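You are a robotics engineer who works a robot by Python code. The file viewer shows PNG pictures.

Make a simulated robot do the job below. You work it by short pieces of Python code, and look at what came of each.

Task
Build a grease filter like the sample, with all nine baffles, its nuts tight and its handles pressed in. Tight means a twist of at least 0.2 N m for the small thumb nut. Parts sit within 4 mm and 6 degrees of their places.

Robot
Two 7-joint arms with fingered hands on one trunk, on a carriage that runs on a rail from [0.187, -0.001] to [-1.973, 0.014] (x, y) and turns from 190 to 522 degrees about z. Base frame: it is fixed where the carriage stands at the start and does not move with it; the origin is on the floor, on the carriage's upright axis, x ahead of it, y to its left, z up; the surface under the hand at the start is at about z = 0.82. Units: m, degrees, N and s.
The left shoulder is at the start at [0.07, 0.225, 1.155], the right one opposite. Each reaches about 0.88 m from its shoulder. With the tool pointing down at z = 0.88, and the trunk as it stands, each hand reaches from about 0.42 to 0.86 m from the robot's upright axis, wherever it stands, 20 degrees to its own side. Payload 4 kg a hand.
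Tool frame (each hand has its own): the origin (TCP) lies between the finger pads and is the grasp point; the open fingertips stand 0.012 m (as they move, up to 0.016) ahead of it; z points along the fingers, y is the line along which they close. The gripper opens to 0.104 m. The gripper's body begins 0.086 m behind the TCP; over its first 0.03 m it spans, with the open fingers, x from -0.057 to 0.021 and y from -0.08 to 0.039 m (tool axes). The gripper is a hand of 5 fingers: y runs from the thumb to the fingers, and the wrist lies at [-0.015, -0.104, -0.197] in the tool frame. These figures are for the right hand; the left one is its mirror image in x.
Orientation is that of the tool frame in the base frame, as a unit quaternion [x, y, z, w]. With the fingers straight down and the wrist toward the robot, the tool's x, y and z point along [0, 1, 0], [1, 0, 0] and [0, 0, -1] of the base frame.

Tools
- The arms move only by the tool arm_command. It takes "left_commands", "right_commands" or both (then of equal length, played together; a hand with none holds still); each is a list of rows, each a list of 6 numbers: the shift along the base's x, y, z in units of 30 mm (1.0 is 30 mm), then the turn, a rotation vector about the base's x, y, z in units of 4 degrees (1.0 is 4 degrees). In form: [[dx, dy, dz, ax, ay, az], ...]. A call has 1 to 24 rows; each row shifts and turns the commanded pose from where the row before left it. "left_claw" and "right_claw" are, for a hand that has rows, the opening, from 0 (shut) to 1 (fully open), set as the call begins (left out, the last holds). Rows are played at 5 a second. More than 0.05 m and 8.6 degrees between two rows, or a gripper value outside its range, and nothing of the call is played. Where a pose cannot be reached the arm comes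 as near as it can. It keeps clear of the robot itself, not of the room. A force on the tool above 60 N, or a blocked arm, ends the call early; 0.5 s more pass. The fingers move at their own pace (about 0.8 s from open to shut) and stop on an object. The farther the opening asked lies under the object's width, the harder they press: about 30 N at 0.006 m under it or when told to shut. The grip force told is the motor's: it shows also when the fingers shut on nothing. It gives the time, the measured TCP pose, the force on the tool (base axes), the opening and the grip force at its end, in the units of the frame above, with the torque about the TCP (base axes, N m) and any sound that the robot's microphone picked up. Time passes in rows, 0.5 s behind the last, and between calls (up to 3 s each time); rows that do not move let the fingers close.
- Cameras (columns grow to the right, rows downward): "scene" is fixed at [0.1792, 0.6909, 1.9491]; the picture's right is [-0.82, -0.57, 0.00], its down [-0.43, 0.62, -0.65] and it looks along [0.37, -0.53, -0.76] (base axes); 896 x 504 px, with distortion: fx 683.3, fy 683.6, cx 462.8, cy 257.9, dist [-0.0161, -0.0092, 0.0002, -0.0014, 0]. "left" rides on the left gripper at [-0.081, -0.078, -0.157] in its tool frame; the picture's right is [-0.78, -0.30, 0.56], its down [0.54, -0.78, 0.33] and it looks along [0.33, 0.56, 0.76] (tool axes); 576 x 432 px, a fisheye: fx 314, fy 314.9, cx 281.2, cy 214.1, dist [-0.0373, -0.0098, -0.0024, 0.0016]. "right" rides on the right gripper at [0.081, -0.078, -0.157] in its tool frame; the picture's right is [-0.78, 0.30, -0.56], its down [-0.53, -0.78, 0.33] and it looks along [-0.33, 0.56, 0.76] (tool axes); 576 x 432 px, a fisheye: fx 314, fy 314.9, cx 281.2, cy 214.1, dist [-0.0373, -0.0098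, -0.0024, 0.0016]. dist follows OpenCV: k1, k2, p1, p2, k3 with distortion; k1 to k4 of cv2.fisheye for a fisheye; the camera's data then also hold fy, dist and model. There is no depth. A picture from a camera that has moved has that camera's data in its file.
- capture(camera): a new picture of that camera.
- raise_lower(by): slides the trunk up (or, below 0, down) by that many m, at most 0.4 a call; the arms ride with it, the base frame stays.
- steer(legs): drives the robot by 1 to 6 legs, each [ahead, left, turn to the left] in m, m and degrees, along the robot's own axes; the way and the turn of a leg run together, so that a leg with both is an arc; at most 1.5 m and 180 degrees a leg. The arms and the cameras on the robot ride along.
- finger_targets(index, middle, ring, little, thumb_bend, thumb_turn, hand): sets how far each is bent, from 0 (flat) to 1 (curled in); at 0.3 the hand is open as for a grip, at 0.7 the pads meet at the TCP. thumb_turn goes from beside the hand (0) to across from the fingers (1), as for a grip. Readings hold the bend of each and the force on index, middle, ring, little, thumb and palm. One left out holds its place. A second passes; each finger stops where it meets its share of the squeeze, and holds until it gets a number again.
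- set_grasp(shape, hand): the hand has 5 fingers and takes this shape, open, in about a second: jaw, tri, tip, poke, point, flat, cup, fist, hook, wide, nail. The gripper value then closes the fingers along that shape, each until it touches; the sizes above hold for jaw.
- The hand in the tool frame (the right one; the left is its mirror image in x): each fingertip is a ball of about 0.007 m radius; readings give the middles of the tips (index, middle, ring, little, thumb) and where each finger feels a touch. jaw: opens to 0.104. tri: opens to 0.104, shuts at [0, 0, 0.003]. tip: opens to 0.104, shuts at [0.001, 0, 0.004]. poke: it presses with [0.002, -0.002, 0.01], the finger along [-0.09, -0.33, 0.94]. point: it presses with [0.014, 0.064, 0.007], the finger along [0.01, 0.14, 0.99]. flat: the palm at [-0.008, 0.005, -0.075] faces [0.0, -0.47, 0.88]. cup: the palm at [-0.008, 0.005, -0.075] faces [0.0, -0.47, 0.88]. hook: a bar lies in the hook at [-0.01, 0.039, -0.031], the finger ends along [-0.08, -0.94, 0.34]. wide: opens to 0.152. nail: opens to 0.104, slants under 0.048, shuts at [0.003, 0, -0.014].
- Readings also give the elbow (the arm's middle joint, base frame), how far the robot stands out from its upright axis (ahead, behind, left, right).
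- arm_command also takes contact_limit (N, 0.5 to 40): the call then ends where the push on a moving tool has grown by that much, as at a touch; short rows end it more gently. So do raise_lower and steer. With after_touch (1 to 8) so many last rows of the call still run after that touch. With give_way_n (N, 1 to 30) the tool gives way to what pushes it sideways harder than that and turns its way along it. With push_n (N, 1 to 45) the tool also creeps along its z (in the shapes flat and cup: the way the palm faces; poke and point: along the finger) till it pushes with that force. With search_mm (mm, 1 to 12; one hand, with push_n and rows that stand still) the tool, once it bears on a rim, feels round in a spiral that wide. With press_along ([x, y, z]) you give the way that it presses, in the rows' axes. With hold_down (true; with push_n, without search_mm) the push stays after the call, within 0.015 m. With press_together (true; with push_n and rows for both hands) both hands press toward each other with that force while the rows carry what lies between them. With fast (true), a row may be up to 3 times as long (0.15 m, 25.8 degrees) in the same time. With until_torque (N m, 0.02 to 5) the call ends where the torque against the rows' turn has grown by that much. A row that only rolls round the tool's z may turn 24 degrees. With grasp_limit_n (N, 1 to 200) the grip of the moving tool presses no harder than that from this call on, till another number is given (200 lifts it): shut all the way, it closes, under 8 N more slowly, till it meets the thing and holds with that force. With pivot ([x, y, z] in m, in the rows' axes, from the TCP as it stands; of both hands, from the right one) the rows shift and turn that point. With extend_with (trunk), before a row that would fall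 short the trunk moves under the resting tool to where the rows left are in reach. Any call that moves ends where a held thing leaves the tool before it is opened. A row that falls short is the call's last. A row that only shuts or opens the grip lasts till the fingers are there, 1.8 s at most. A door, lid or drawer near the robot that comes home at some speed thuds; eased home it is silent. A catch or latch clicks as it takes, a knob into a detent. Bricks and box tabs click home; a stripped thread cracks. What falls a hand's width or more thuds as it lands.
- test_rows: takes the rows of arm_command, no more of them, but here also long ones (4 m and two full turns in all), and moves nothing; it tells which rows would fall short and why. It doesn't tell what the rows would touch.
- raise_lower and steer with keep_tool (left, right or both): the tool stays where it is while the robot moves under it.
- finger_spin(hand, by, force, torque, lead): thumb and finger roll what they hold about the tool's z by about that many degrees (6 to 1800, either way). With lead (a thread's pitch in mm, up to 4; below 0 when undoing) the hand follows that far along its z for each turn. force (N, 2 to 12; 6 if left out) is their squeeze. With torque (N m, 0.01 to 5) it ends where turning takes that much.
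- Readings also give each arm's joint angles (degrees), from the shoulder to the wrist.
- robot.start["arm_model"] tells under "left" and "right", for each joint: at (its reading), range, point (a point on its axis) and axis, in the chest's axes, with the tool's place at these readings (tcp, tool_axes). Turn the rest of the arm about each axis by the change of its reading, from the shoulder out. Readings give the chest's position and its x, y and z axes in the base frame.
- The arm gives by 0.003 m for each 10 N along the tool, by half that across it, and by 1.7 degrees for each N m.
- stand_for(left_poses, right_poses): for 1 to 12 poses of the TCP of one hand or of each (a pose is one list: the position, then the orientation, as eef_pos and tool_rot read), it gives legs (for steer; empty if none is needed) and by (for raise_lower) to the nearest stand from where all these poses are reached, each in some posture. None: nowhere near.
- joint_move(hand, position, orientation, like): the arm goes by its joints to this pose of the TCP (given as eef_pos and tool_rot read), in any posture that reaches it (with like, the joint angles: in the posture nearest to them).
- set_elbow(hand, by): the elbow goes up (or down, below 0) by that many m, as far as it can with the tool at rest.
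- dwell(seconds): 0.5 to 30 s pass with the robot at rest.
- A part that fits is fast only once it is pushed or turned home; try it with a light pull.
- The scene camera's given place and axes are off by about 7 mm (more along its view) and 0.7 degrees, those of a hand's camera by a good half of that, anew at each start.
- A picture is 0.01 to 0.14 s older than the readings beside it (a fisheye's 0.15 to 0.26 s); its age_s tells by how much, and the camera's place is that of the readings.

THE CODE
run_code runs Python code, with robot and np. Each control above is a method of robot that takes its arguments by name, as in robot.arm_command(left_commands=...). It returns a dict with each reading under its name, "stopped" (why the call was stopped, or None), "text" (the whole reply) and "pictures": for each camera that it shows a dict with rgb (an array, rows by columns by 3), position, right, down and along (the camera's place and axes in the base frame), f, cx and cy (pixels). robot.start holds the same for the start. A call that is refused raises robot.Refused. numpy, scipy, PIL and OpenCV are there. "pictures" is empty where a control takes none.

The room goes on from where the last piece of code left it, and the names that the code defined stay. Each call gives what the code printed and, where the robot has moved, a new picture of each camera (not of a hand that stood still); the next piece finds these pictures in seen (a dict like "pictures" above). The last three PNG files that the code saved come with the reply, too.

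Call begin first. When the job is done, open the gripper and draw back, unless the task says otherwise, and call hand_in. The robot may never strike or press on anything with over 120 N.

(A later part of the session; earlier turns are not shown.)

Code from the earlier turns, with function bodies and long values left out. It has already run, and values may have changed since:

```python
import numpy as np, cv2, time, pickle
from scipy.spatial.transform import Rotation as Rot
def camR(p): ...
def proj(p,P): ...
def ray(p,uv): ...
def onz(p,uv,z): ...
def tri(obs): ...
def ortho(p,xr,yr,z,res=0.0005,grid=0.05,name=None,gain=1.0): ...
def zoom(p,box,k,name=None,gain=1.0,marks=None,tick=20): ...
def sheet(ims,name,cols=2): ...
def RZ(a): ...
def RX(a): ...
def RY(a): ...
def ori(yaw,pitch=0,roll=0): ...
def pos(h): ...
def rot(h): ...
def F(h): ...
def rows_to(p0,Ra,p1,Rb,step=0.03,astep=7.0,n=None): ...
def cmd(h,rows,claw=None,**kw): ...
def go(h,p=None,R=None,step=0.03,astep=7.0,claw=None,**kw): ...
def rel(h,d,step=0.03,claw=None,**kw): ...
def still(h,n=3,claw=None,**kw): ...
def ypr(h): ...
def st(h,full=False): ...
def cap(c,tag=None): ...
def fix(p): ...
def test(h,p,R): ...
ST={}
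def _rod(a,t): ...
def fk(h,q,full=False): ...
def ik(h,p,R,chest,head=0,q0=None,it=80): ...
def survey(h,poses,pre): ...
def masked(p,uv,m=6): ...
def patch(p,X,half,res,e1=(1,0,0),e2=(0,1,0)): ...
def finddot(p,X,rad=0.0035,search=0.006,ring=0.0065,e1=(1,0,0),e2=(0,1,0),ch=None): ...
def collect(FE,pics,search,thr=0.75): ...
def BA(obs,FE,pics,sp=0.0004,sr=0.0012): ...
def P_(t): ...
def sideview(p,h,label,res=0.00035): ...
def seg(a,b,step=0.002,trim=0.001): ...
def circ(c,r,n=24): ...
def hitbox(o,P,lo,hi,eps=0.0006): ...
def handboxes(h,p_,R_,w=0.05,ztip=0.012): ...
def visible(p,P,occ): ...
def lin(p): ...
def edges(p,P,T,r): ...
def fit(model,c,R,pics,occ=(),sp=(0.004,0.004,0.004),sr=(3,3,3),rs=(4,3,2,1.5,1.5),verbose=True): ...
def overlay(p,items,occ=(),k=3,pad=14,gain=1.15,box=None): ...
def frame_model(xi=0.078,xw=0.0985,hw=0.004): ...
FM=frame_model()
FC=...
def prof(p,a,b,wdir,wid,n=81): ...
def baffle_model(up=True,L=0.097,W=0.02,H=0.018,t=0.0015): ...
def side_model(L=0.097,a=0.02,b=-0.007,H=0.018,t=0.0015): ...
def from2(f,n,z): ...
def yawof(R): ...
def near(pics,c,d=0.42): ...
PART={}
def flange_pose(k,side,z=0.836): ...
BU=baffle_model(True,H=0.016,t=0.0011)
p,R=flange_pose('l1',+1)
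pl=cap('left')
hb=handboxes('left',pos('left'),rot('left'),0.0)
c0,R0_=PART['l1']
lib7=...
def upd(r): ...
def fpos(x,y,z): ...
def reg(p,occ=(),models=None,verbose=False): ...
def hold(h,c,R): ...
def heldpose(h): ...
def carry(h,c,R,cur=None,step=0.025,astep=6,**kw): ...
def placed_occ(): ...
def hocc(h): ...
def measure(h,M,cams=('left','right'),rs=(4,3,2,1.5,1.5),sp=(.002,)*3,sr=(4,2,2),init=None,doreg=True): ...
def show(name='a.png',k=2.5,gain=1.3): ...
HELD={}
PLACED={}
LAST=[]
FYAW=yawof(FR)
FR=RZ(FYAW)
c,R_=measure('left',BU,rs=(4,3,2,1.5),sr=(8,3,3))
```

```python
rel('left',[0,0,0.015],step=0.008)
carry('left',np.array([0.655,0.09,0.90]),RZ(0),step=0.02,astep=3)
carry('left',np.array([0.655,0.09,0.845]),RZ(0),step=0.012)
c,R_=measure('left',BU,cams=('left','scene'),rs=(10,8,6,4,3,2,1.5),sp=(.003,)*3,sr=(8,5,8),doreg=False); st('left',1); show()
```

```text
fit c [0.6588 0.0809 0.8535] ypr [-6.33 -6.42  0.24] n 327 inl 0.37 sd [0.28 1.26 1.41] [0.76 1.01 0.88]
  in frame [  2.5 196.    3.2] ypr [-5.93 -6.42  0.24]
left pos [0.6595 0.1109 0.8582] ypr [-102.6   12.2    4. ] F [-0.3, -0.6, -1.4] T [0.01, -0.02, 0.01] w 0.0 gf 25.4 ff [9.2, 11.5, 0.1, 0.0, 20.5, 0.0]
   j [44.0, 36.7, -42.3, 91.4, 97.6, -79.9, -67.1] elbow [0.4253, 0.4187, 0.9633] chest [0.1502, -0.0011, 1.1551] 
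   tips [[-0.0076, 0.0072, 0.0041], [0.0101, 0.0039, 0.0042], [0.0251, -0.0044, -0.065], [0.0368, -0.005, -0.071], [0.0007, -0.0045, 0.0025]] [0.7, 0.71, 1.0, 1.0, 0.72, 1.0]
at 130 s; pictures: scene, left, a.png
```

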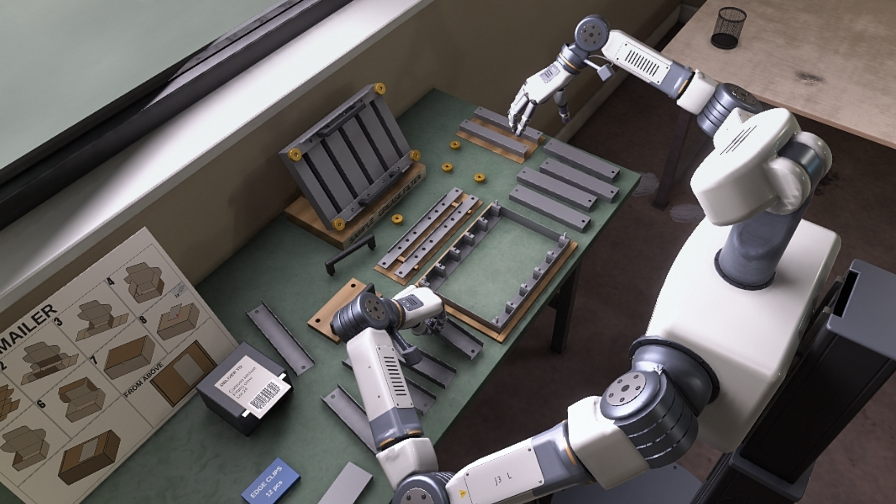

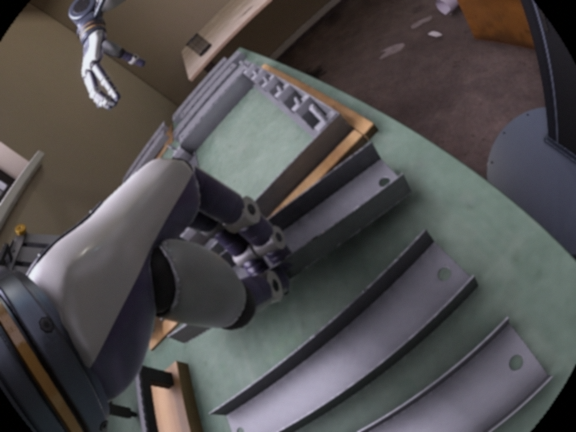

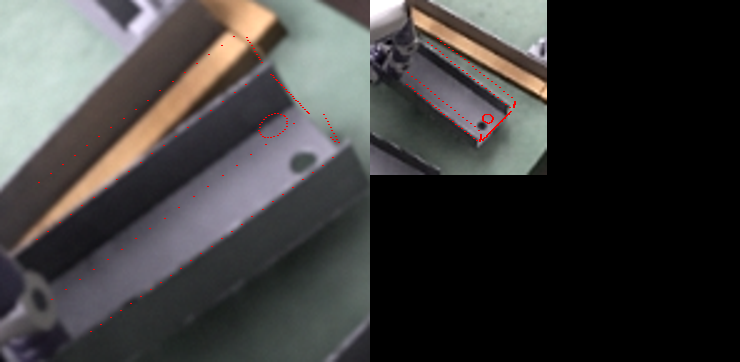

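```python
lib8=r'''
def score(M,c,R,pics,occ):
    P=M['E'][:,:3]@R.T+c; T=M['E'][:,3:]@R.T; s=0;n=0
    for p in pics:
        ok=visible(p,P,list(occ)+[(c,R,M['B'])])
        if ok.sum()<3: continue
        m,nn,w=edges(p,P[ok],T[ok],1.5); e=((proj(p,P[ok])-m)*nn).sum(1); s+=(w*(np.abs(e)<0.7)).sum(); n+=ok.sum()
    return s/max(n,1)
def mfit(M,c,R,pics,occ,about=None,yaws=(-6,-3,0,3,6),rolls=(0,),pitches=(0,),dys=(0,),dxs=(0,),dzs=(0,),sp=(.003,)*3,sr=(4,3,3),rs=(5,3,2,1.5)):
    about=c if about is None else about; best=[]
    for y in yaws:
      for r in rolls:
        for t in pitches:
          for dy in dys:
           for dx in dxs:
            for dz in dzs:
             D=RZ(y)@R@RY(t)@RX(r)@R.T
             try: a,b=fit(M,about+D@(c-about)+[dx,dy,dz],D@R,pics,occ=occ,sp=sp,sr=sr,rs=rs,verbose=False)
             except Exception as e: continue
             best.append((score(M,a,b,pics,occ),a,b))
    best.sort(key=lambda t:-t[0]); s,a,b=best[0]
    return fit(M,a,b,pics,occ=occ,sp=sp,sr=sr,rs=(1.5,1.5))
'''
open('lib8.py','w').write(lib8); exec(lib8)
rel('left',[0,0,-0.022],step=0.002,contact_limit=4); st('left')
still('left',4,claw=0.010/0.104); st('left')
rel('left',[0,0,0.04],step=0.008)
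go('left',[0.655,0.09,0.89],ori(-93),claw=0.056/0.104); still('left',2)
pl=cap('left'); ps=cap('scene')
PART['l1']=mfit(BU,np.array([0.655,0.09,0.8208]),RZ(-5),[pl,ps],[hocc('left')],dys=(-0.005,0,0.005),sp=(.004,.004,.0005),sr=(.2,.2,3))
overlay(pl,[(BU,)+PART['l1']],k=2.5).save('a.png')
```

```text
STOP: stopped in row 4 (left hand): the force on the tool changed by as much as was asked; the commanded pose now lies on the row's line, as far along as the tool got
left pos [0.6627 0.1119 0.8556] ypr [-102.3   12.3    4.1] F [0.0, 1.0, 0.6] T [0.0, -0.03, 0.06] w 0.0 gf 24.7 ff [24.3, 3.4, 0.0, 0.0, 27.7, 0.0]
left pos [0.6628 0.112  0.8554] ypr [-102.3   12.3    4.1] F [-0.4, -0.4, 0.4] T [0.01, 0.01, 0.01] w 0.0059 gf 0.0 ff [0.1, 0.1, 0.0, 0.0, 0.1, 0.0]
  fit c [0.6544 0.0905 0.8207] ypr [ 5.23 -0.   -0.  ] n 404 inl 0.11 sd [0.52 0.6  0.49] [0.2  0.2  0.55]
at 136 s; pictures: scene, left, a.png
```

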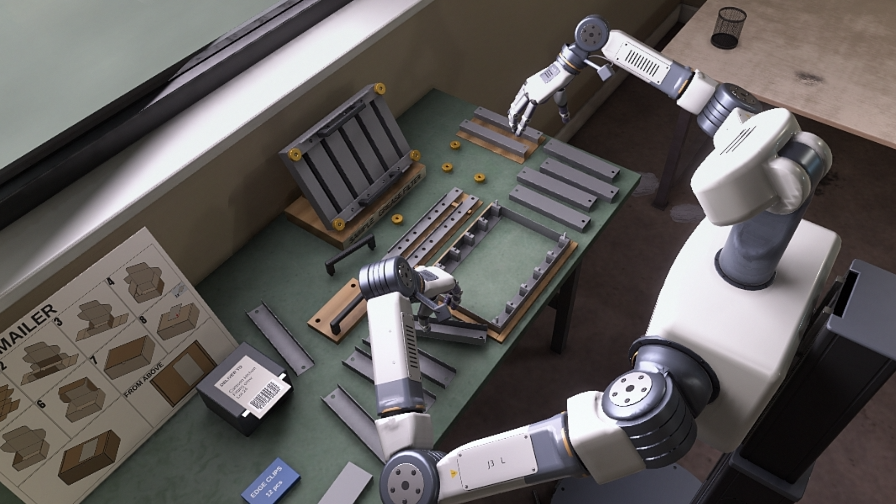

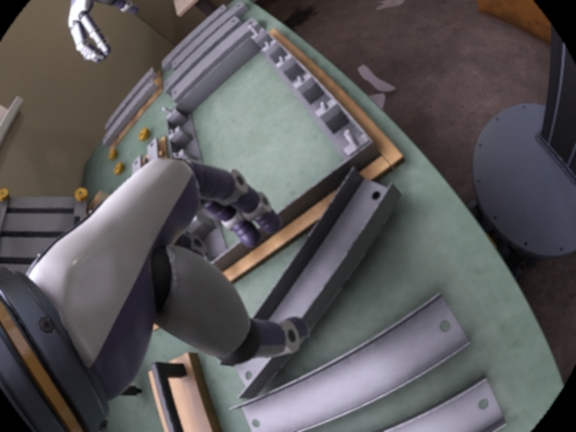

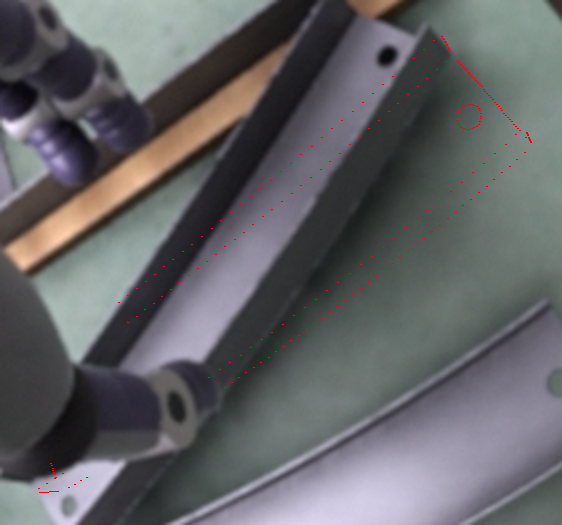

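```python
f=onz(pl,(248,375),0.822); n=onz(pl,(376,195),0.830); print(f,n,np.linalg.norm(f-n))
c,R=from2(f,n,0.825); R=R@RY(2.5)
PART['l1']=mfit(BU,c,R,[pl,ps],[hocc('left')],yaws=(0,),rolls=(-10,0,10),pitches=(-2,0,2),sp=(.004,)*3,sr=(8,8,3))
pr=cap('right'); fit(FM,FC,FR,[pl,pr],occ=[hocc('left')],sp=(.002,)*3,sr=(.3,.3,1),rs=(3,2,1.5))
sheet([overlay(pl,[(BU,)+PART['l1']],k=2.5,gain=1.4),overlay(ps,[(BU,)+PART['l1']],k=6,gain=1.4)],'a.png')
```

```text
[0.74807814 0.12567666 0.822     ] [0.57626891 0.05414927 0.83      ] 0.18627553921585294
  fit c [0.6616 0.0912 0.8288] ypr [24.53 -0.73 11.71] n 408 inl 0.50 sd [0.42 0.55 0.92] [0.52 0.82 0.44]
  fit c [ 0.6533 -0.1166  0.8502] ypr [-0.24  0.06 -0.18] n 335 inl 0.72 sd [0.31 0.32 0.31] [0.14 0.19 0.15]
at 136 s; pictures: a.png
```

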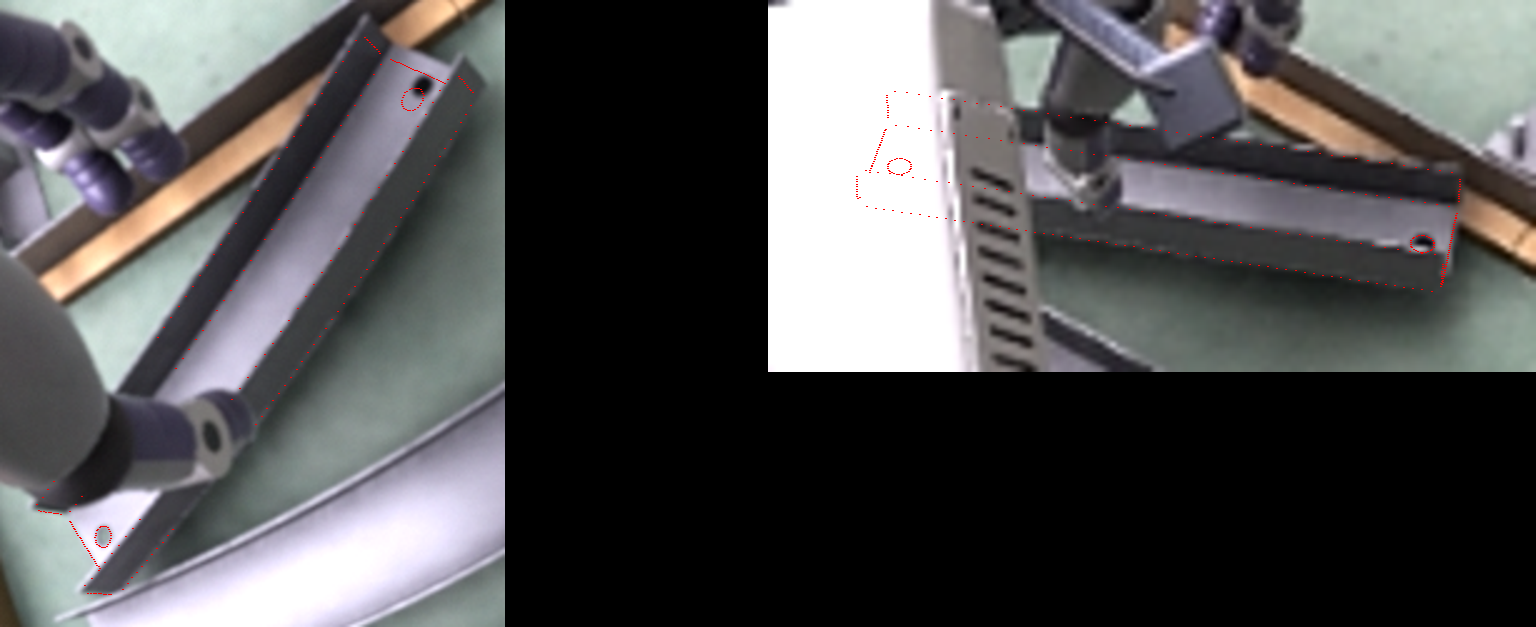

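```python
rel('left',[0,0,0.06],claw=1.0)
go('left',[0.72,0.17,0.95],ori(-15)); still('left',2); p1=cap('left')
go('left',[0.66,0.25,0.95],ori(-50)); still('left',2); p2=cap('left')
fit(FM,FC,FR,[p1,p2],sp=(.002,)*3,sr=(.3,.3,1),rs=(3,2,1.5))
c,R=PART['l1']
PART['l1']=mfit(BU,c,R,[p1,p2,pl],[],yaws=(0,),rolls=(-15,-7,0),pitches=(0,3,6),dzs=(0,0.004),sp=(.004,)*3,sr=(8,8,3))
sheet([overlay(q,[(BU,)+PART['l1']],k=3,gain=1.3) for q in(p1,p2)],'a.png')
```

```text
fit c [ 0.655  -0.1164  0.849 ] ypr [-0.33 -0.09 -0.12] n 223 inl 0.67 sd [0.51 0.68 0.65] [0.2  0.22 0.23]
  fit c [0.6587 0.0941 0.8345] ypr [24.01 -0.32 11.46] n 1031 inl 0.49 sd [0.2  0.14 0.25] [0.33 0.28 0.11]
at 143 s; pictures: scene, left, a.png
```

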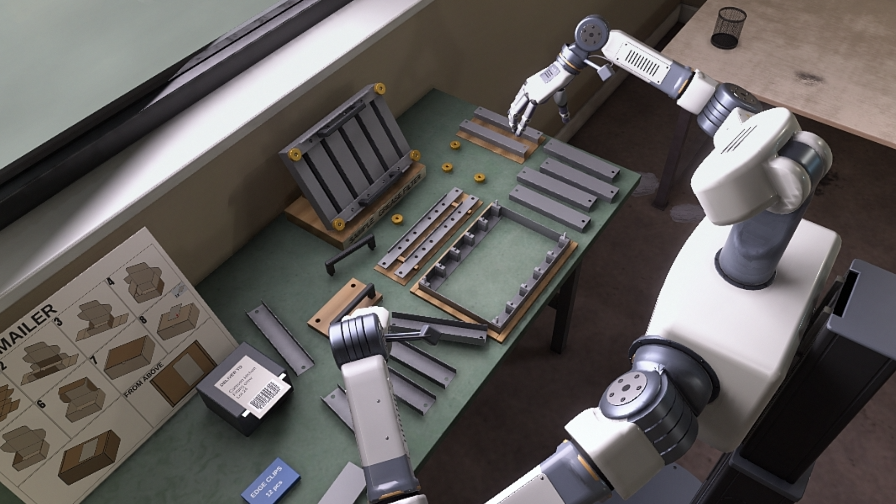

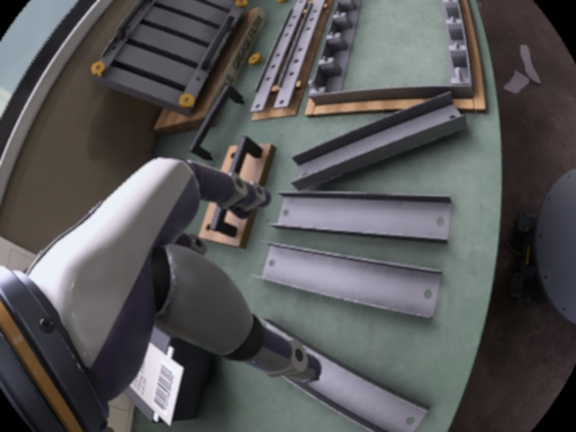

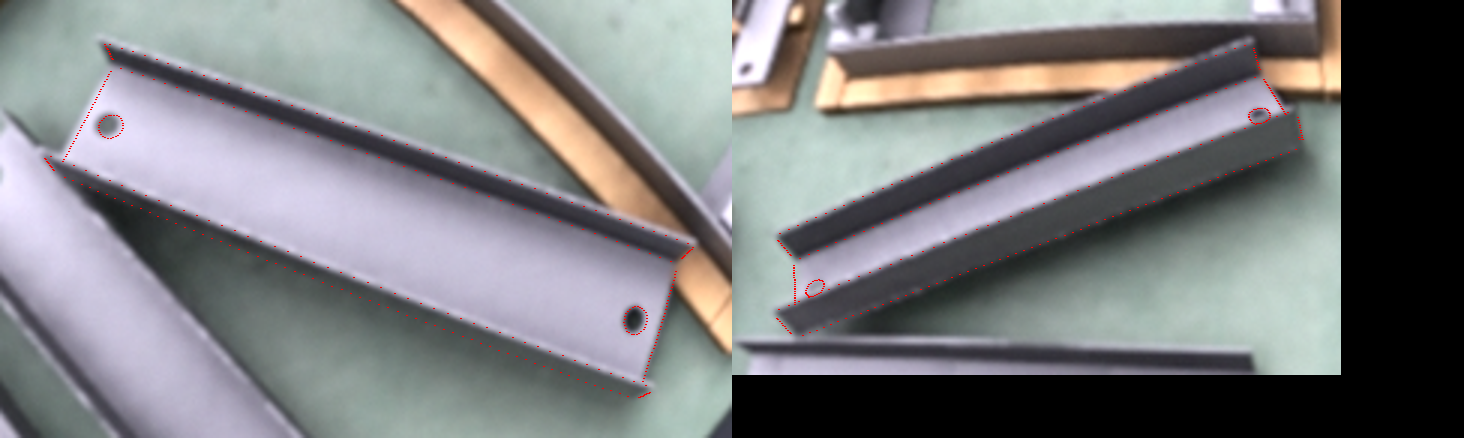

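```python
c,R=PART['l1']; Rh=R@ori(-90); g=c+R@np.array([0,0,0.0135]); up=R[:,2]
go('left',g+[0,0,0.08],Rh,claw=0.054/0.104,grasp_limit_n=200); go('left',g+up*0.025,Rh,step=0.015); still('left',1)
r=go('left',g,Rh,step=0.004,contact_limit=4); st('left')
if not r['stopped']:
    still('left',5,claw=0.036/0.104); st('left',1); print(ST.get('left_touch'))
    hold('left',c,R)
    rel('left',[0,0,0.03],step=0.006); st('left',1)
    for i in range(3):
        measure('left',BU,cams=('left',),doreg=False,sp=(.001,.001,.001),sr=(3,1,3)); st('left'); upd(robot.dwell(seconds=1.5))
    show()
```

```text
left pos [0.6609 0.0891 0.8482] ypr [-65.9 -11.5   0.6] F [-0.2, -0.8, -0.7] T [0.0, 0.0, 0.02] w 0.0535 gf 0.1 ff [0.1, 0.0, 0.0, 0.0, 0.0, 0.0]
left pos [0.6608 0.0891 0.8484] ypr [-65.9 -11.5   0.6] F [0.4, -0.2, -0.3] T [0.0, -0.01, -0.03] w 0.0348 gf 0.1 ff [0.1, 0.0, 0.0, 0.0, 0.0, 0.1]
   j [51.7, 33.5, -55.3, 102.8, 65.1, -80.9, -10.4] elbow [0.4592, 0.3966, 0.985] chest [0.1501, -0.0011, 1.1557] 
   tips [[-0.0084, 0.0252, 0.0038], [0.0086, 0.0247, 0.0039], [0.0244, -0.0066, -0.0551], [0.0373, -0.0087, -0.0619], [0.0009, -0.0253, 0.0033]] [0.57, 0.57, 0.95, 0.96, 0.57, 1.0]
None
left pos [0.6597 0.0893 0.8783] ypr [-65.9 -11.5   0.6] F [0.7, 1.2, -0.3] T [0.01, 0.0, 0.01] w 0.0348 gf 0.0 ff [0.0, 0.1, 0.1, 0.0, 0.0, 0.0]
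   j [54.4, 33.3, -54.0, 104.2, 67.2, -84.1, -8.8] elbow [0.4678, 0.3981, 0.9952] chest [0.1501, -0.0011, 1.1557] 
   tips [[-0.0084, 0.0252, 0.0038], [0.0086, 0.0247, 0.0039], [0.0244, -0.0066, -0.0551], [0.0373, -0.0087, -0.0619], [0.0009, -0.0253, 0.0033]] [0.57, 0.57, 0.95, 0.96, 0.57, 1.0]
  fit c [0.6572 0.0951 0.8643] ypr [24.    0.54  9.52] n 173 inl 0.09 sd [0.42 0.59 0.96] [2.13 0.94 0.58]
  in frame [  0.8 210.1  14. ] ypr [24.41  0.54  9.52]
left pos [0.6597 0.0893 0.8782] ypr [-65.9 -11.5   0.6] F [0.2, 0.3, 0.3] T [-0.03, 0.0, -0.02] w 0.0348 gf 0.0 ff [0.0, 0.0, 0.0, 0.1, 0.0, 0.0]
  fit c [0.6572 0.0955 0.8642] ypr [24.05  1.36  7.95] n 173 inl 0.11 sd [0.38 0.48 0.96] [1.72 0.93 0.52]
  in frame [  0.9 210.6  14. ] ypr [24.45  1.36  7.95]
left pos [0.6597 0.0893 0.8781] ypr [-65.9 -11.5   0.6] F [-0.6, -0.9, -0.4] T [0.01, -0.05, 0.0] w 0.0348 gf 0.1 ff [0.0, 0.0, 0.1, 0.0, 0.0, 0.1]
  fit c [0.6568 0.0956 0.8643] ypr [24.    1.7   7.25] n 173 inl 0.10 sd [0.37 0.49 0.96] [1.62 0.93 0.53]
  in frame [  0.4 210.7  14. ] ypr [24.4   1.7   7.25]
left pos [0.6596 0.0893 0.8781] ypr [-65.9 -11.5   0.6] F [0.0, 0.4, 0.5] T [-0.01, -0.02, -0.01] w 0.0348 gf 0.0 ff [0.1, 0.0, 0.1, 0.1, 0.0, 0.0]
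at 159 s; pictures: scene, left, a.png
```

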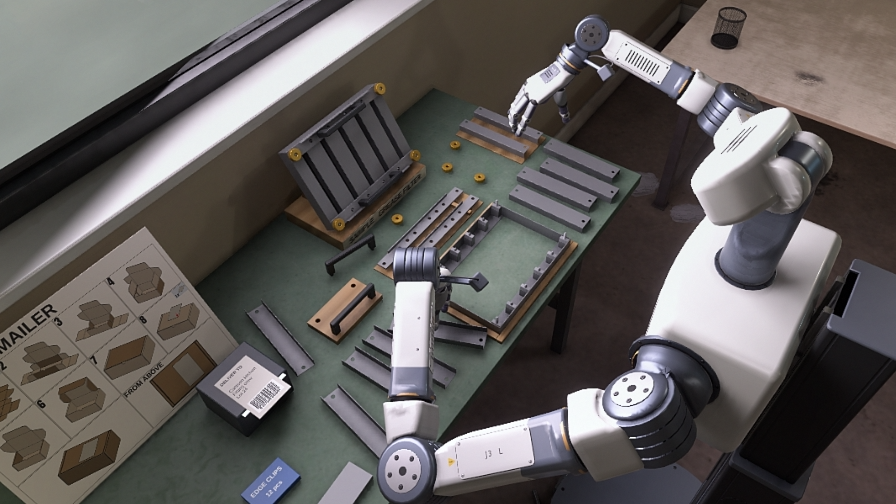

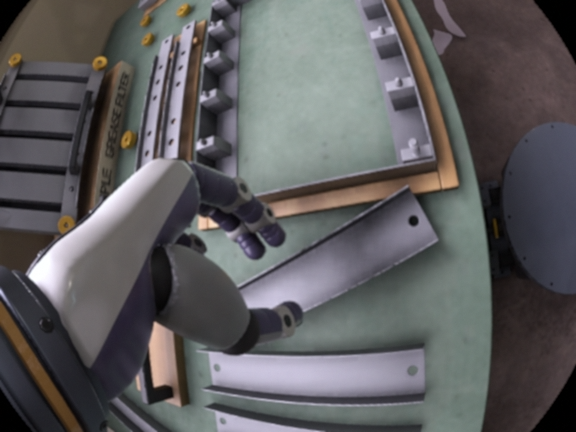

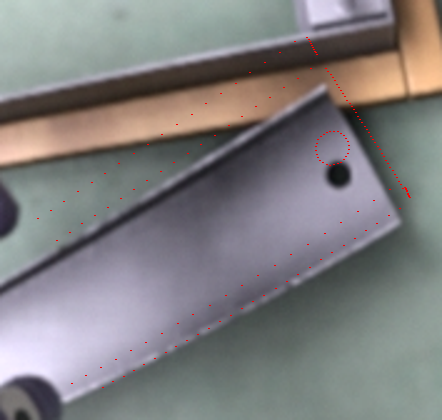

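```python
pl=cap('left'); hb=hocc('left')
rel('left',[0,0,0.05],claw=1.0)
go('left',[0.72,0.17,0.95],ori(-15)); still('left',2); p1=cap('left')
go('left',[0.66,0.25,0.95],ori(-50)); still('left',2); p2=cap('left')
c,R=PART['l1']; c=np.array([c[0],c[1]-0.003,0.826]); R=RZ(24)
PART['l1']=mfit(BU,c,R,[p1,p2],[],yaws=(-3,0),rolls=(-15,-7,0),pitches=(0,3),dys=(-0.004,0.002),sp=(.004,)*3,sr=(8,8,3))
PART['l2']=mfit(BU,*PART['l2'],[p1,p2],[],yaws=(-2,0,2),sp=(.004,.004,.001),sr=(.3,.3,3))
sheet([overlay(q,[(BU,)+PART['l1']],k=3,gain=1.3) for q in(p1,p2)],'a.png')
```

```text
fit c [0.6595 0.0915 0.8263] ypr [21.34  2.07 -4.94] n 701 inl 0.75 sd [0.17 0.15 0.25] [0.46 0.28 0.11]
  fit c [0.674  0.1677 0.8187] ypr [ 2.33 -0.32  0.47] n 732 inl 0.77 sd [0.16 0.09 0.25] [0.26 0.17 0.08]
at 164 s; pictures: scene, left, a.png
```

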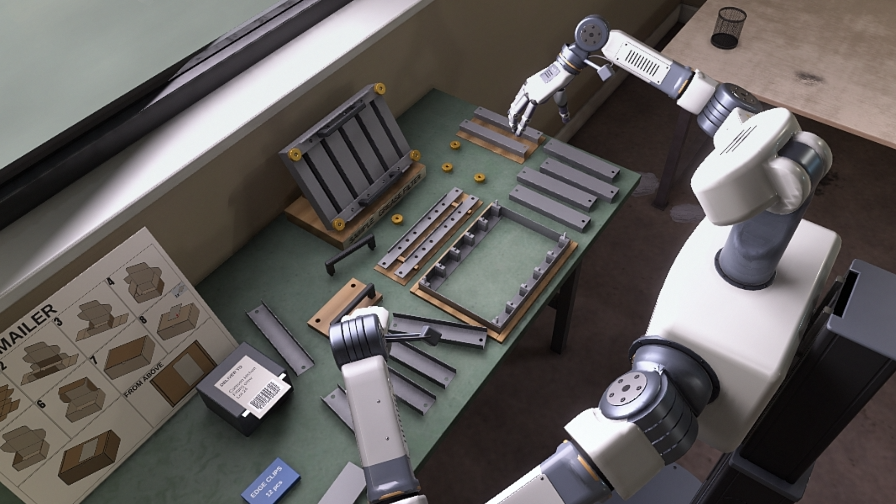

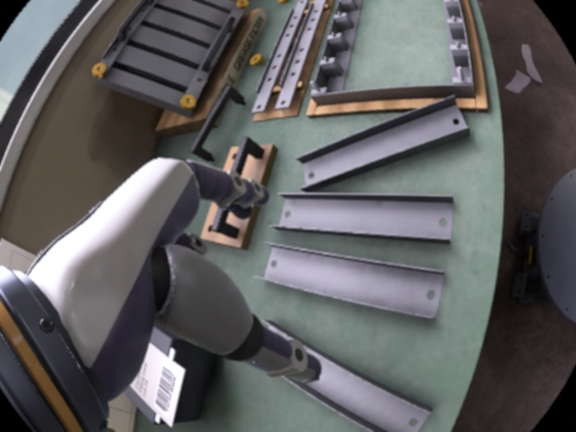

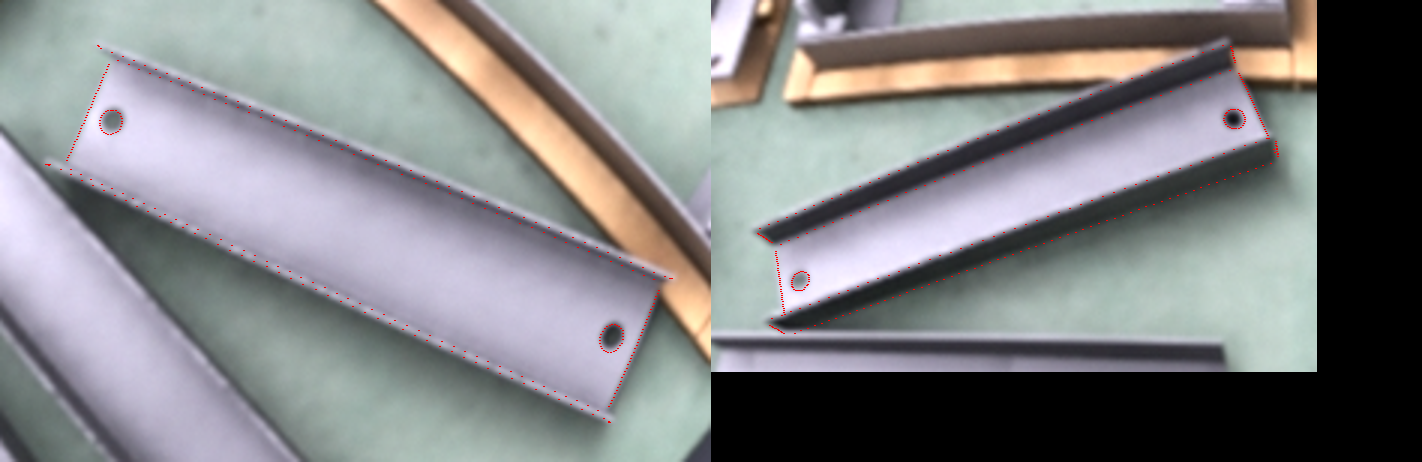

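```python
c,R=PART['l1']; c=c+[0,0.0005,0.001]; Rh=R@ori(-90); g=c+R@np.array([0,0,0.0135]); up=R[:,2]
go('left',g+[0,0,0.08],Rh,claw=0.054/0.104); go('left',g+up*0.025,Rh,step=0.015); still('left',1)
r=go('left',g,Rh,step=0.004,contact_limit=4); st('left')
if not r['stopped']:
    still('left',5,claw=0.036/0.104); st('left',1); print(ST.get('left_touch'))
    hold('left',c,R)
    if ST['left_finger_force']>6:
      rel('left',[0,0,0.03],step=0.006); st('left',1); print(ST.get('left_touch'))
      for i in range(3):
        measure('left',BU,cams=('left',),doreg=False,sp=(.002,.001,.001),sr=(3,1,3)); st('left'); upd(robot.dwell(seconds=1.5))
      show()
```

```text
left pos [0.6597 0.0958 0.8422] ypr [-68.6   5.   -2. ] F [-1.1, -0.1, 0.0] T [-0.02, 0.0, -0.01] w 0.0533 gf 0.1 ff [0.0, 0.1, 0.0, 0.0, 0.1, 0.1]
left pos [0.6598 0.0956 0.8426] ypr [-68.4   5.   -1.8] F [-0.2, -0.5, 2.3] T [-0.04, 0.03, -0.03] w 0.0362 gf 5.0 ff [1.4, 1.4, 0.0, 0.1, 2.0, 0.0]
   j [41.7, 40.5, -47.6, 104.8, 74.7, -64.8, -22.9] elbow [0.4089, 0.4321, 0.9663] chest [0.15, -0.0012, 1.1552] 
   tips [[-0.0087, 0.0248, 0.0039], [0.0091, 0.0252, 0.0039], [0.026, -0.006, -0.0615], [0.0374, -0.0071, -0.0684], [-0.0001, -0.0272, 0.003]] [0.56, 0.56, 0.99, 1.0, 0.56, 1.0]
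[[-0.0093, 0.0199, 0.004], [0.0089, 0.0202, 0.0042], None, None, [0.0, -0.0203, 0.0024]]
at 172 s; pictures: scene, left
```

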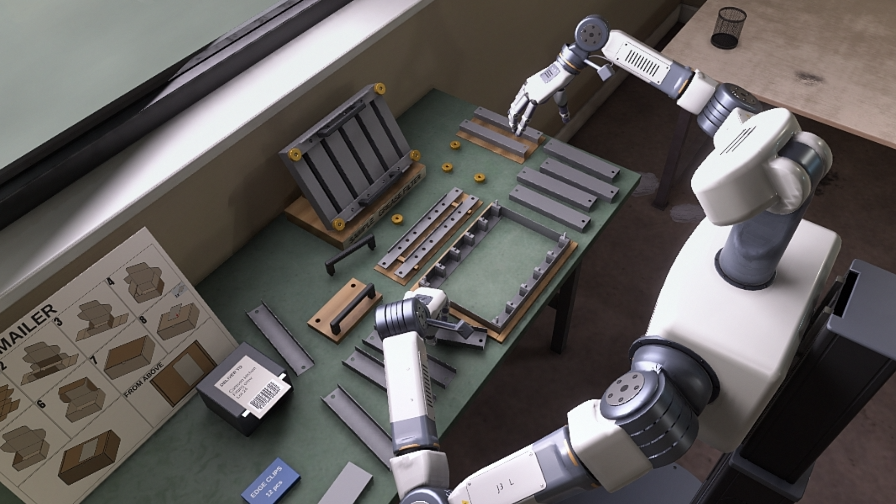

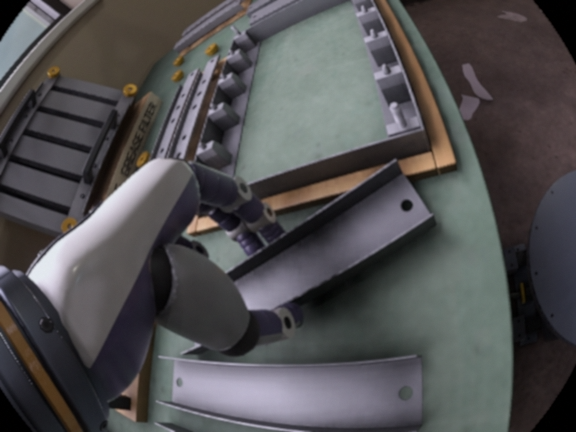

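```python
still('left',5,claw=0.0325/0.104); st('left',1); print(ST.get('left_touch'))
if ST['left_finger_force']>6:
      rel('left',[0,0,0.03],step=0.006); st('left',1); print(ST.get('left_touch'))
      for i in range(3):
        measure('left',BU,cams=('left',),doreg=False,sp=(.002,.001,.001),sr=(3,1,3)); st('left'); upd(robot.dwell(seconds=1.5))
      show()
```

```text
left pos [0.6599 0.0956 0.8427] ypr [-68.4   5.   -1.8] F [-0.9, -1.0, 1.3] T [-0.03, 0.01, -0.03] w 0.0336 gf 10.0 ff [4.4, 4.5, 0.0, 0.1, 8.1, 0.1]
   j [41.7, 40.5, -47.6, 104.8, 74.8, -64.8, -22.9] elbow [0.4089, 0.4321, 0.9663] chest [0.15, -0.0012, 1.1552] 
   tips [[-0.0089, 0.0243, 0.0047], [0.0069, 0.0243, 0.0034], [0.0254, -0.0035, -0.0646], [0.0361, -0.0055, -0.0712], [-0.0002, -0.0257, 0.0028]] [0.56, 0.56, 1.0, 1.0, 0.56, 1.0]
[[-0.0089, 0.0193, 0.005], [0.0092, 0.0201, 0.0042], None, None, [0.0, -0.0196, 0.003]]
left pos [0.6607 0.0956 0.8703] ypr [-68.3   5.1  -1.9] F [-0.4, 0.4, -0.9] T [-0.03, -0.01, 0.01] w 0.0342 gf 8.5 ff [3.6, 3.9, 0.0, 0.0, 7.7, 0.0]
   j [44.3, 40.7, -46.6, 106.5, 76.1, -67.7, -20.5] elbow [0.4175, 0.4345, 0.9738] chest [0.1502, -0.0012, 1.1552] 
   tips [[-0.0078, 0.0236, 0.0038], [0.0069, 0.0243, 0.0034], [0.0254, -0.0035, -0.0646], [0.0361, -0.0055, -0.0712], [-0.0002, -0.0257, 0.0028]] [0.56, 0.56, 1.0, 1.0, 0.57, 1.0]
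[[-0.0084, 0.0184, 0.0037], [0.0079, 0.0191, 0.0048], None, None, [-0.0001, -0.0215, 0.003]]
  fit c [0.6602 0.0931 0.8542] ypr [20.95  1.49 -4.93] n 174 inl 0.72 sd [0.2  0.53 0.76] [0.65 0.71 0.42]
  in frame [  3.8 208.2   3.9] ypr [21.35  1.49 -4.93]
left pos [0.6607 0.0957 0.8703] ypr [-68.3   5.1  -1.9] F [-0.4, 0.7, -1.2] T [-0.03, 0.05, -0.02] w 0.0342 gf 8.3 ff [3.6, 3.8, 0.0, 0.0, 7.8, 0.0]
  fit c [0.6601 0.0931 0.8541] ypr [21.15  1.33 -5.  ] n 173 inl 0.71 sd [0.2  0.53 0.76] [0.64 0.71 0.42]
  in frame [  3.8 208.2   3.8] ypr [21.56  1.33 -5.  ]
left pos [0.6607 0.0957 0.8702] ypr [-68.3   5.1  -1.9] F [-0.3, 0.7, -0.9] T [0.01, 0.0, 0.0] w 0.0342 gf 8.4 ff [3.7, 3.9, 0.1, 0.0, 7.6, 0.0]
  fit c [0.6601 0.0931 0.854 ] ypr [21.15  1.26 -5.09] n 173 inl 0.70 sd [0.2  0.54 0.76] [0.65 0.72 0.42]
  in frame [  3.8 208.2   3.7] ypr [21.56  1.26 -5.09]
left pos [0.6607 0.0957 0.8702] ypr [-68.3   5.1  -1.9] F [0.1, 0.1, -1.6] T [0.01, -0.04, 0.0] w 0.0342 gf 8.8 ff [3.5, 3.9, 0.0, 0.0, 7.6, 0.0]
at 181 s; pictures: scene, left, a.png
```

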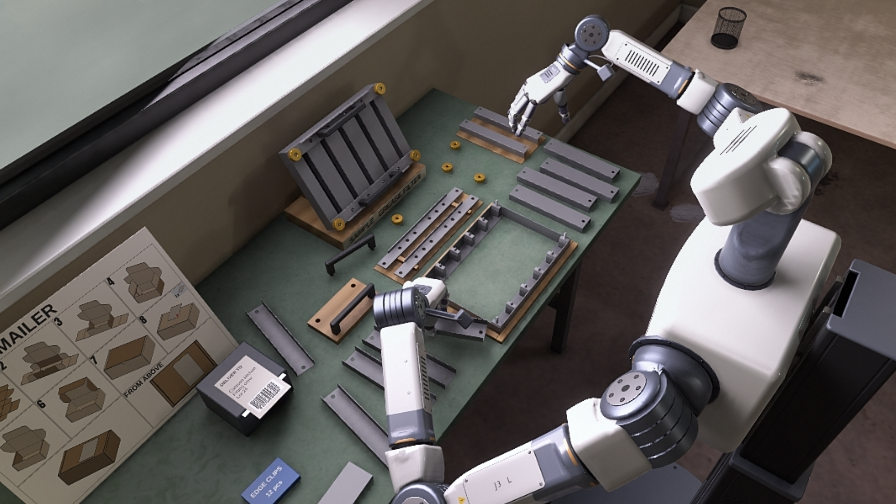

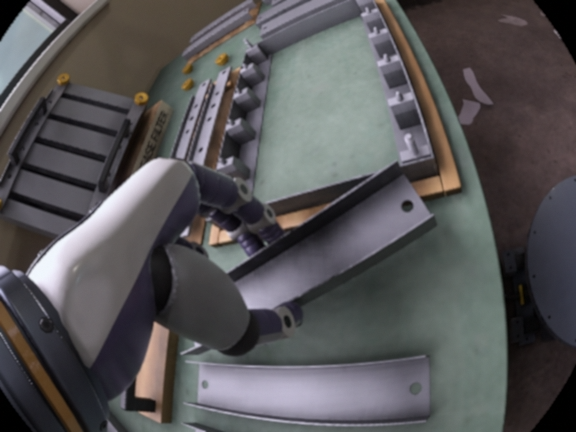

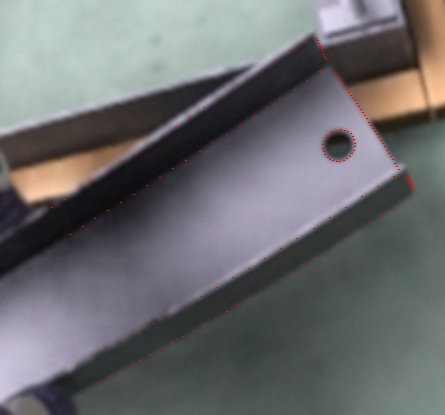

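```python
rel('left',[0,0,0.045],step=0.015)
carry('left',fpos(0,0.1065,0.045),FR,step=0.02,astep=4)
go('right',[0.70,-0.26,0.98],ori(62,0))
carry('left',fpos(0,0.1065,0.008),FR,step=0.01,contact_limit=5)
c,R=measure('left',BU); st('left'); show()
```

```text
reg left [-1.2  0.8 -0.6]
  reg right [-0.5  0.5 -0.4]
  fit c [ 0.6548 -0.0084  0.8598] ypr [-1.24 -1.1   0.11] n 389 inl 0.42 sd [0.21 0.31 0.31] [0.6  0.26 0.23]
  in frame [ -0.8 106.6   9.5] ypr [-0.84 -1.1   0.11]
left pos [ 0.6557 -0.008   0.8745] ypr [-90.   -0.3  -0.6] F [-0.3, -0.1, -1.2] T [0.01, -0.04, 0.04] w 0.0352 gf 13.8 ff [6.4, 6.6, 0.1, 0.0, 13.0, 0.0]
at 187 s; pictures: scene, right, left, a.png
```

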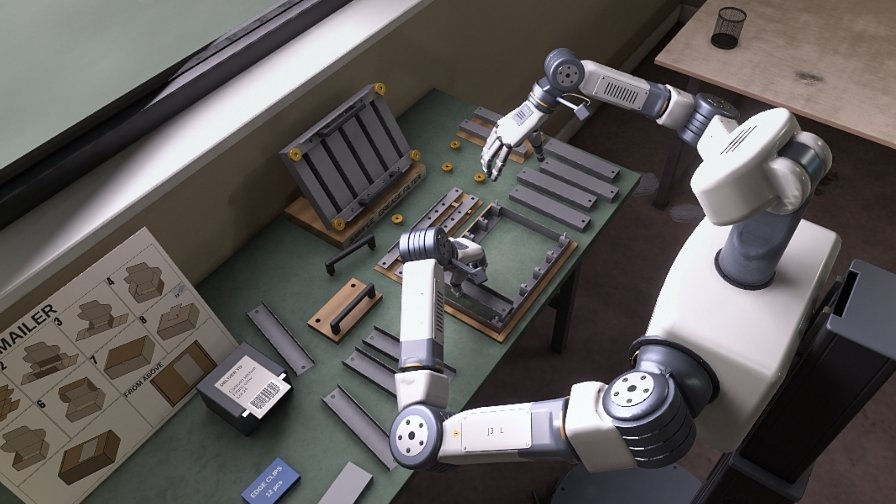

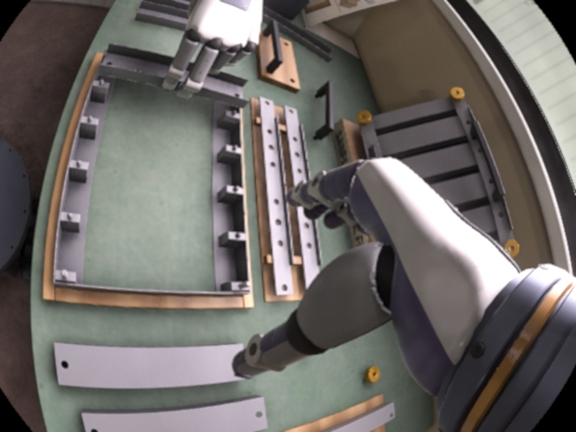

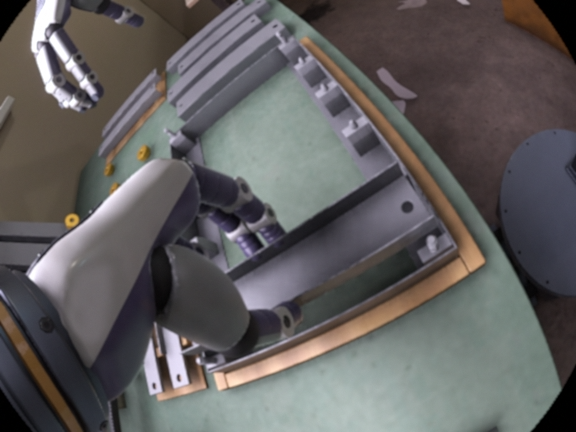

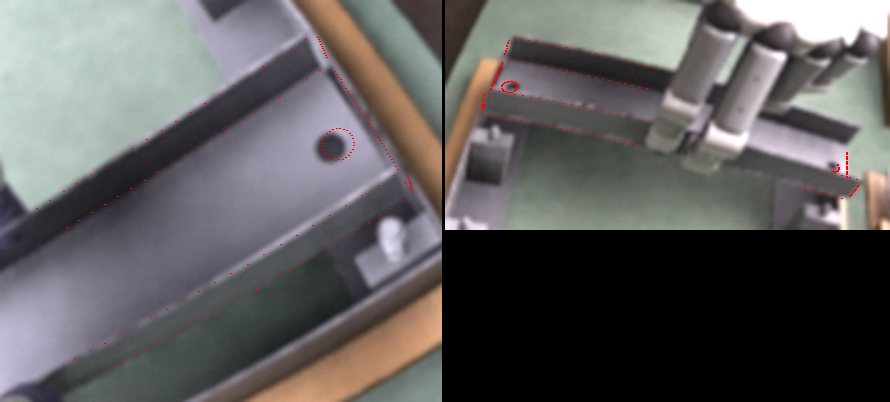

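```python
lib9=r'''
def report(c,R): 
    d=np.round(RZ(FYAW).T@(c-FC)*1e3,1); a=np.round(Rot.from_matrix(RZ(FYAW).T@R).as_euler('ZYX',degrees=True),2)
    print('  in frame (mm) x %.1f y %.1f z %.1f'%tuple(d),'yaw,pitch,roll',a)
def measure(h,M,cams=('left','right'),init=None,doreg=True,wide=1,settle=True):
    if settle: still(h,2)
    c,R=init or heldpose(h); occ=[hocc('left'),hocc('right')]+placed_occ()
    ps=[cap(k) for k in cams]
    big=[(tuple(np.array(lo)-.003),tuple(np.array(hi)+.003)) for lo,hi in M['B']]
    if doreg: ps=[reg(p,occ+[(c,R,big)],verbose=True) for p in ps]
    occ=occ+[(FC,FR,FM['B'])]
    w=wide; c,R=mfit(M,c,R,ps,occ,yaws=(-1.2*w,0,1.2*w) if w else (0,),pitches=(-1.5*w,0,1.5*w) if w else (0,),dxs=(-.0015*w,0,.0015*w) if w else (0,),sp=(.003,)*3,sr=(4,3,3),rs=(3,2,1.5))
    hold(h,c,R); report(c,R); LAST[:]=[ps,M,c,R,occ]; return c,R
'''
open('lib9.py','w').write(lib9); exec(lib9)
t0=time.time(); c,R=measure('left',BU,settle=False); print(time.time()-t0); show(k=3)
```

```text
reg left [-1.2  0.8 -0.6]
  reg right [-0.5  0.5 -0.4]
  fit c [ 0.6567 -0.0075  0.8586] ypr [-0.49 -0.3  -0.19] n 394 inl 0.62 sd [0.13 0.35 0.32] [0.55 0.24 0.24]
  in frame (mm) x 1.1 y 107.6 z 8.3 yaw,pitch,roll [-0.09 -0.3  -0.19]
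5.7553181648254395
at 187 s; pictures: a.png
```

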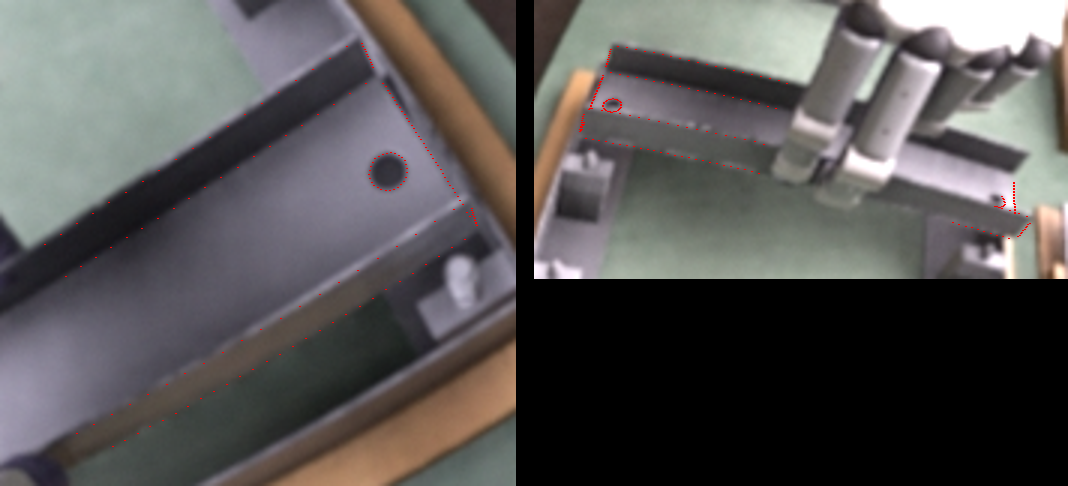

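```python
def nudge(h,d_frame=(0,0,0),dyaw=0,dpitch=0,droll=0,about=None,n=2,**kw):
    D=RZ(FYAW)@RZ(dyaw)@RY(dpitch)@RX(droll)@RZ(FYAW).T; about=heldpose(h)[0] if about is None else about
    d=RZ(FYAW)@np.array(d_frame,float)+about+D@(pos(h)-about)-pos(h); rv=np.degrees(Rot.from_matrix(D).as_rotvec())
    return cmd(h,[list(d/n/0.03)+list(rv/n/4)]*n,**kw)
z0=pos('left')[2]
nudge('left',(-0.0011,-0.0015,0))
r=rel('left',[0,0,-0.034],step=0.002,contact_limit=3); st('left'); print(ST.get('left_touch')); print('sunk',z0-pos('left')[2])
c,R=measure('left',BU); show(k=3)
```

```text
STOP: stopped in row 11 (left hand): the force on the tool changed by as much as was asked; the commanded pose now lies on the row's line, as far along as the tool got
left pos [ 0.655  -0.0086  0.8578] ypr [-90.2  -0.2  -0.6] F [-0.6, 1.0, -1.6] T [0.04, 0.03, -0.01] w 0.0349 gf 11.7 ff [5.4, 4.6, 0.0, 0.0, 11.0, 0.0]
[[-0.0078, 0.0194, 0.004], [0.0092, 0.0193, 0.0041], None, None, [-0.0001, -0.0213, 0.0028]]
sunk 0.016700000000000048
  reg left [-1.5 -0.7 -0.3]
  reg right [-0.6  0.4 -0.6]
  fit c [ 0.6553 -0.0088  0.8415] ypr [-0.26  2.85  0.3 ] n 379 inl 0.61 sd [0.12 0.35 0.32] [0.53 0.25 0.26]
  in frame (mm) x -0.4 y 106.3 z -8.7 yaw,pitch,roll [0.15 2.85 0.3 ]
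at 192 s; pictures: scene, left, a.png
```

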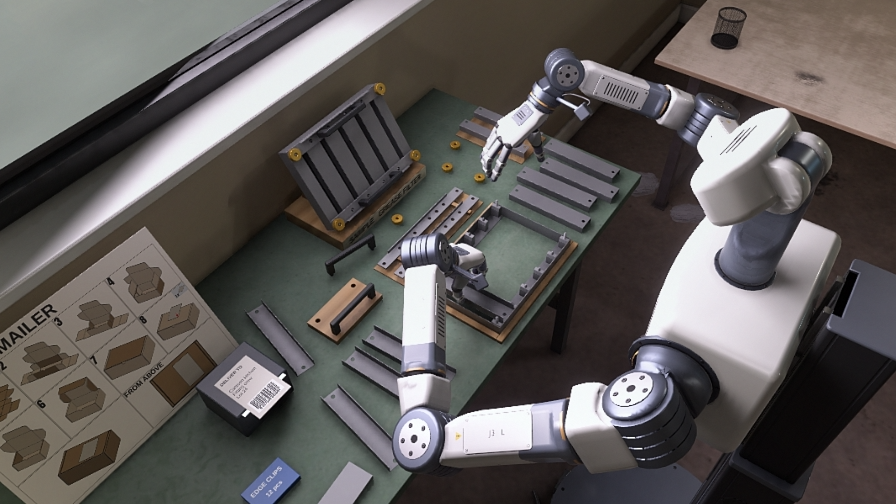

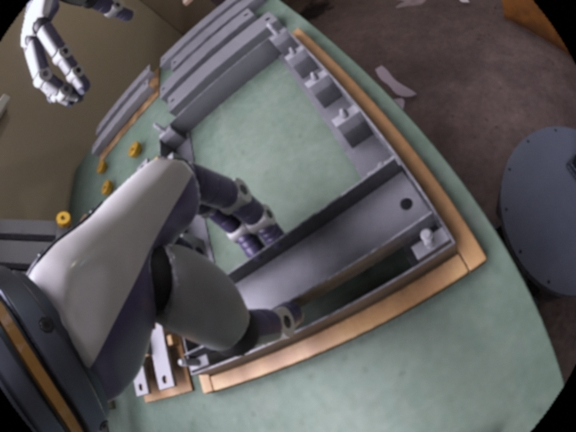

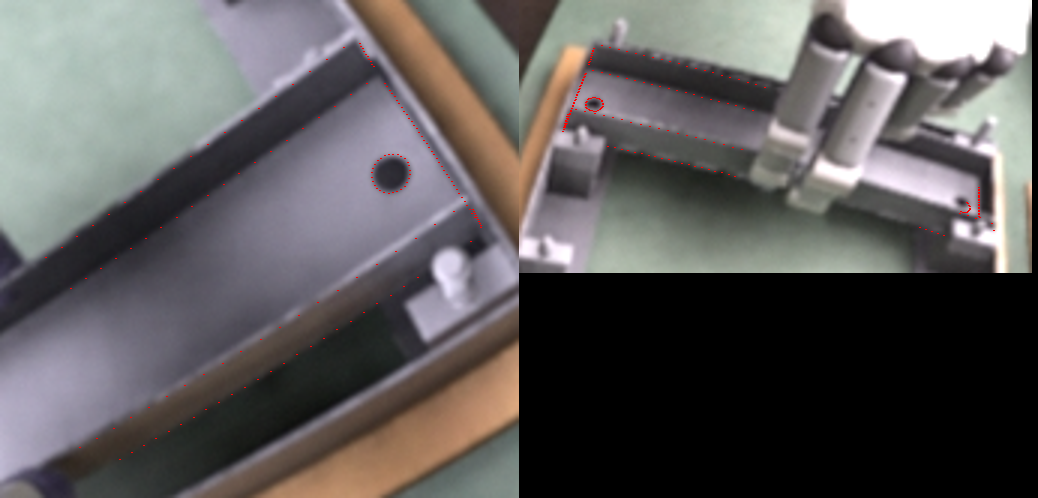

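```python
r=rel('left',[0,0,-0.018],step=0.0015,contact_limit=4); st('left'); print(ST.get('left_touch')); print('sunk',z0-pos('left')[2])
upd(robot.dwell(seconds=0.8)); print(ST['left_mean force'])
c,R=measure('left',BU,wide=1.5); show(k=3)
```

```text
STOP: stopped in row 7 (left hand): the force on the tool changed by as much as was asked; the commanded pose now lies on the row's line, as far along as the tool got
left pos [ 0.6547 -0.0082  0.8505] ypr [-90.1  -0.3  -0.6] F [0.3, 0.0, 0.5] T [0.01, 0.0, 0.02] w 0.0337 gf 7.6 ff [3.5, 3.4, 0.1, 0.0, 14.3, 0.0]
[[-0.0082, 0.0188, 0.0036], [0.008, 0.0197, 0.0046], None, None, [-0.0005, -0.024, 0.0029]]
sunk 0.02400000000000002
[0.26, -0.01, 0.46]
  reg left [-0.8  0.2 -1.3]
  reg right [-0.6  0.5 -0.5]
  fit c [ 0.6532 -0.0084  0.8355] ypr [-0.53  1.89  0.49] n 360 inl 0.63 sd [0.13 0.34 0.34] [0.56 0.28 0.25]
  in frame (mm) x -2.4 y 106.6 z -14.7 yaw,pitch,roll [-0.13  1.89  0.49]
at 195 s; pictures: scene, left, a.png
```

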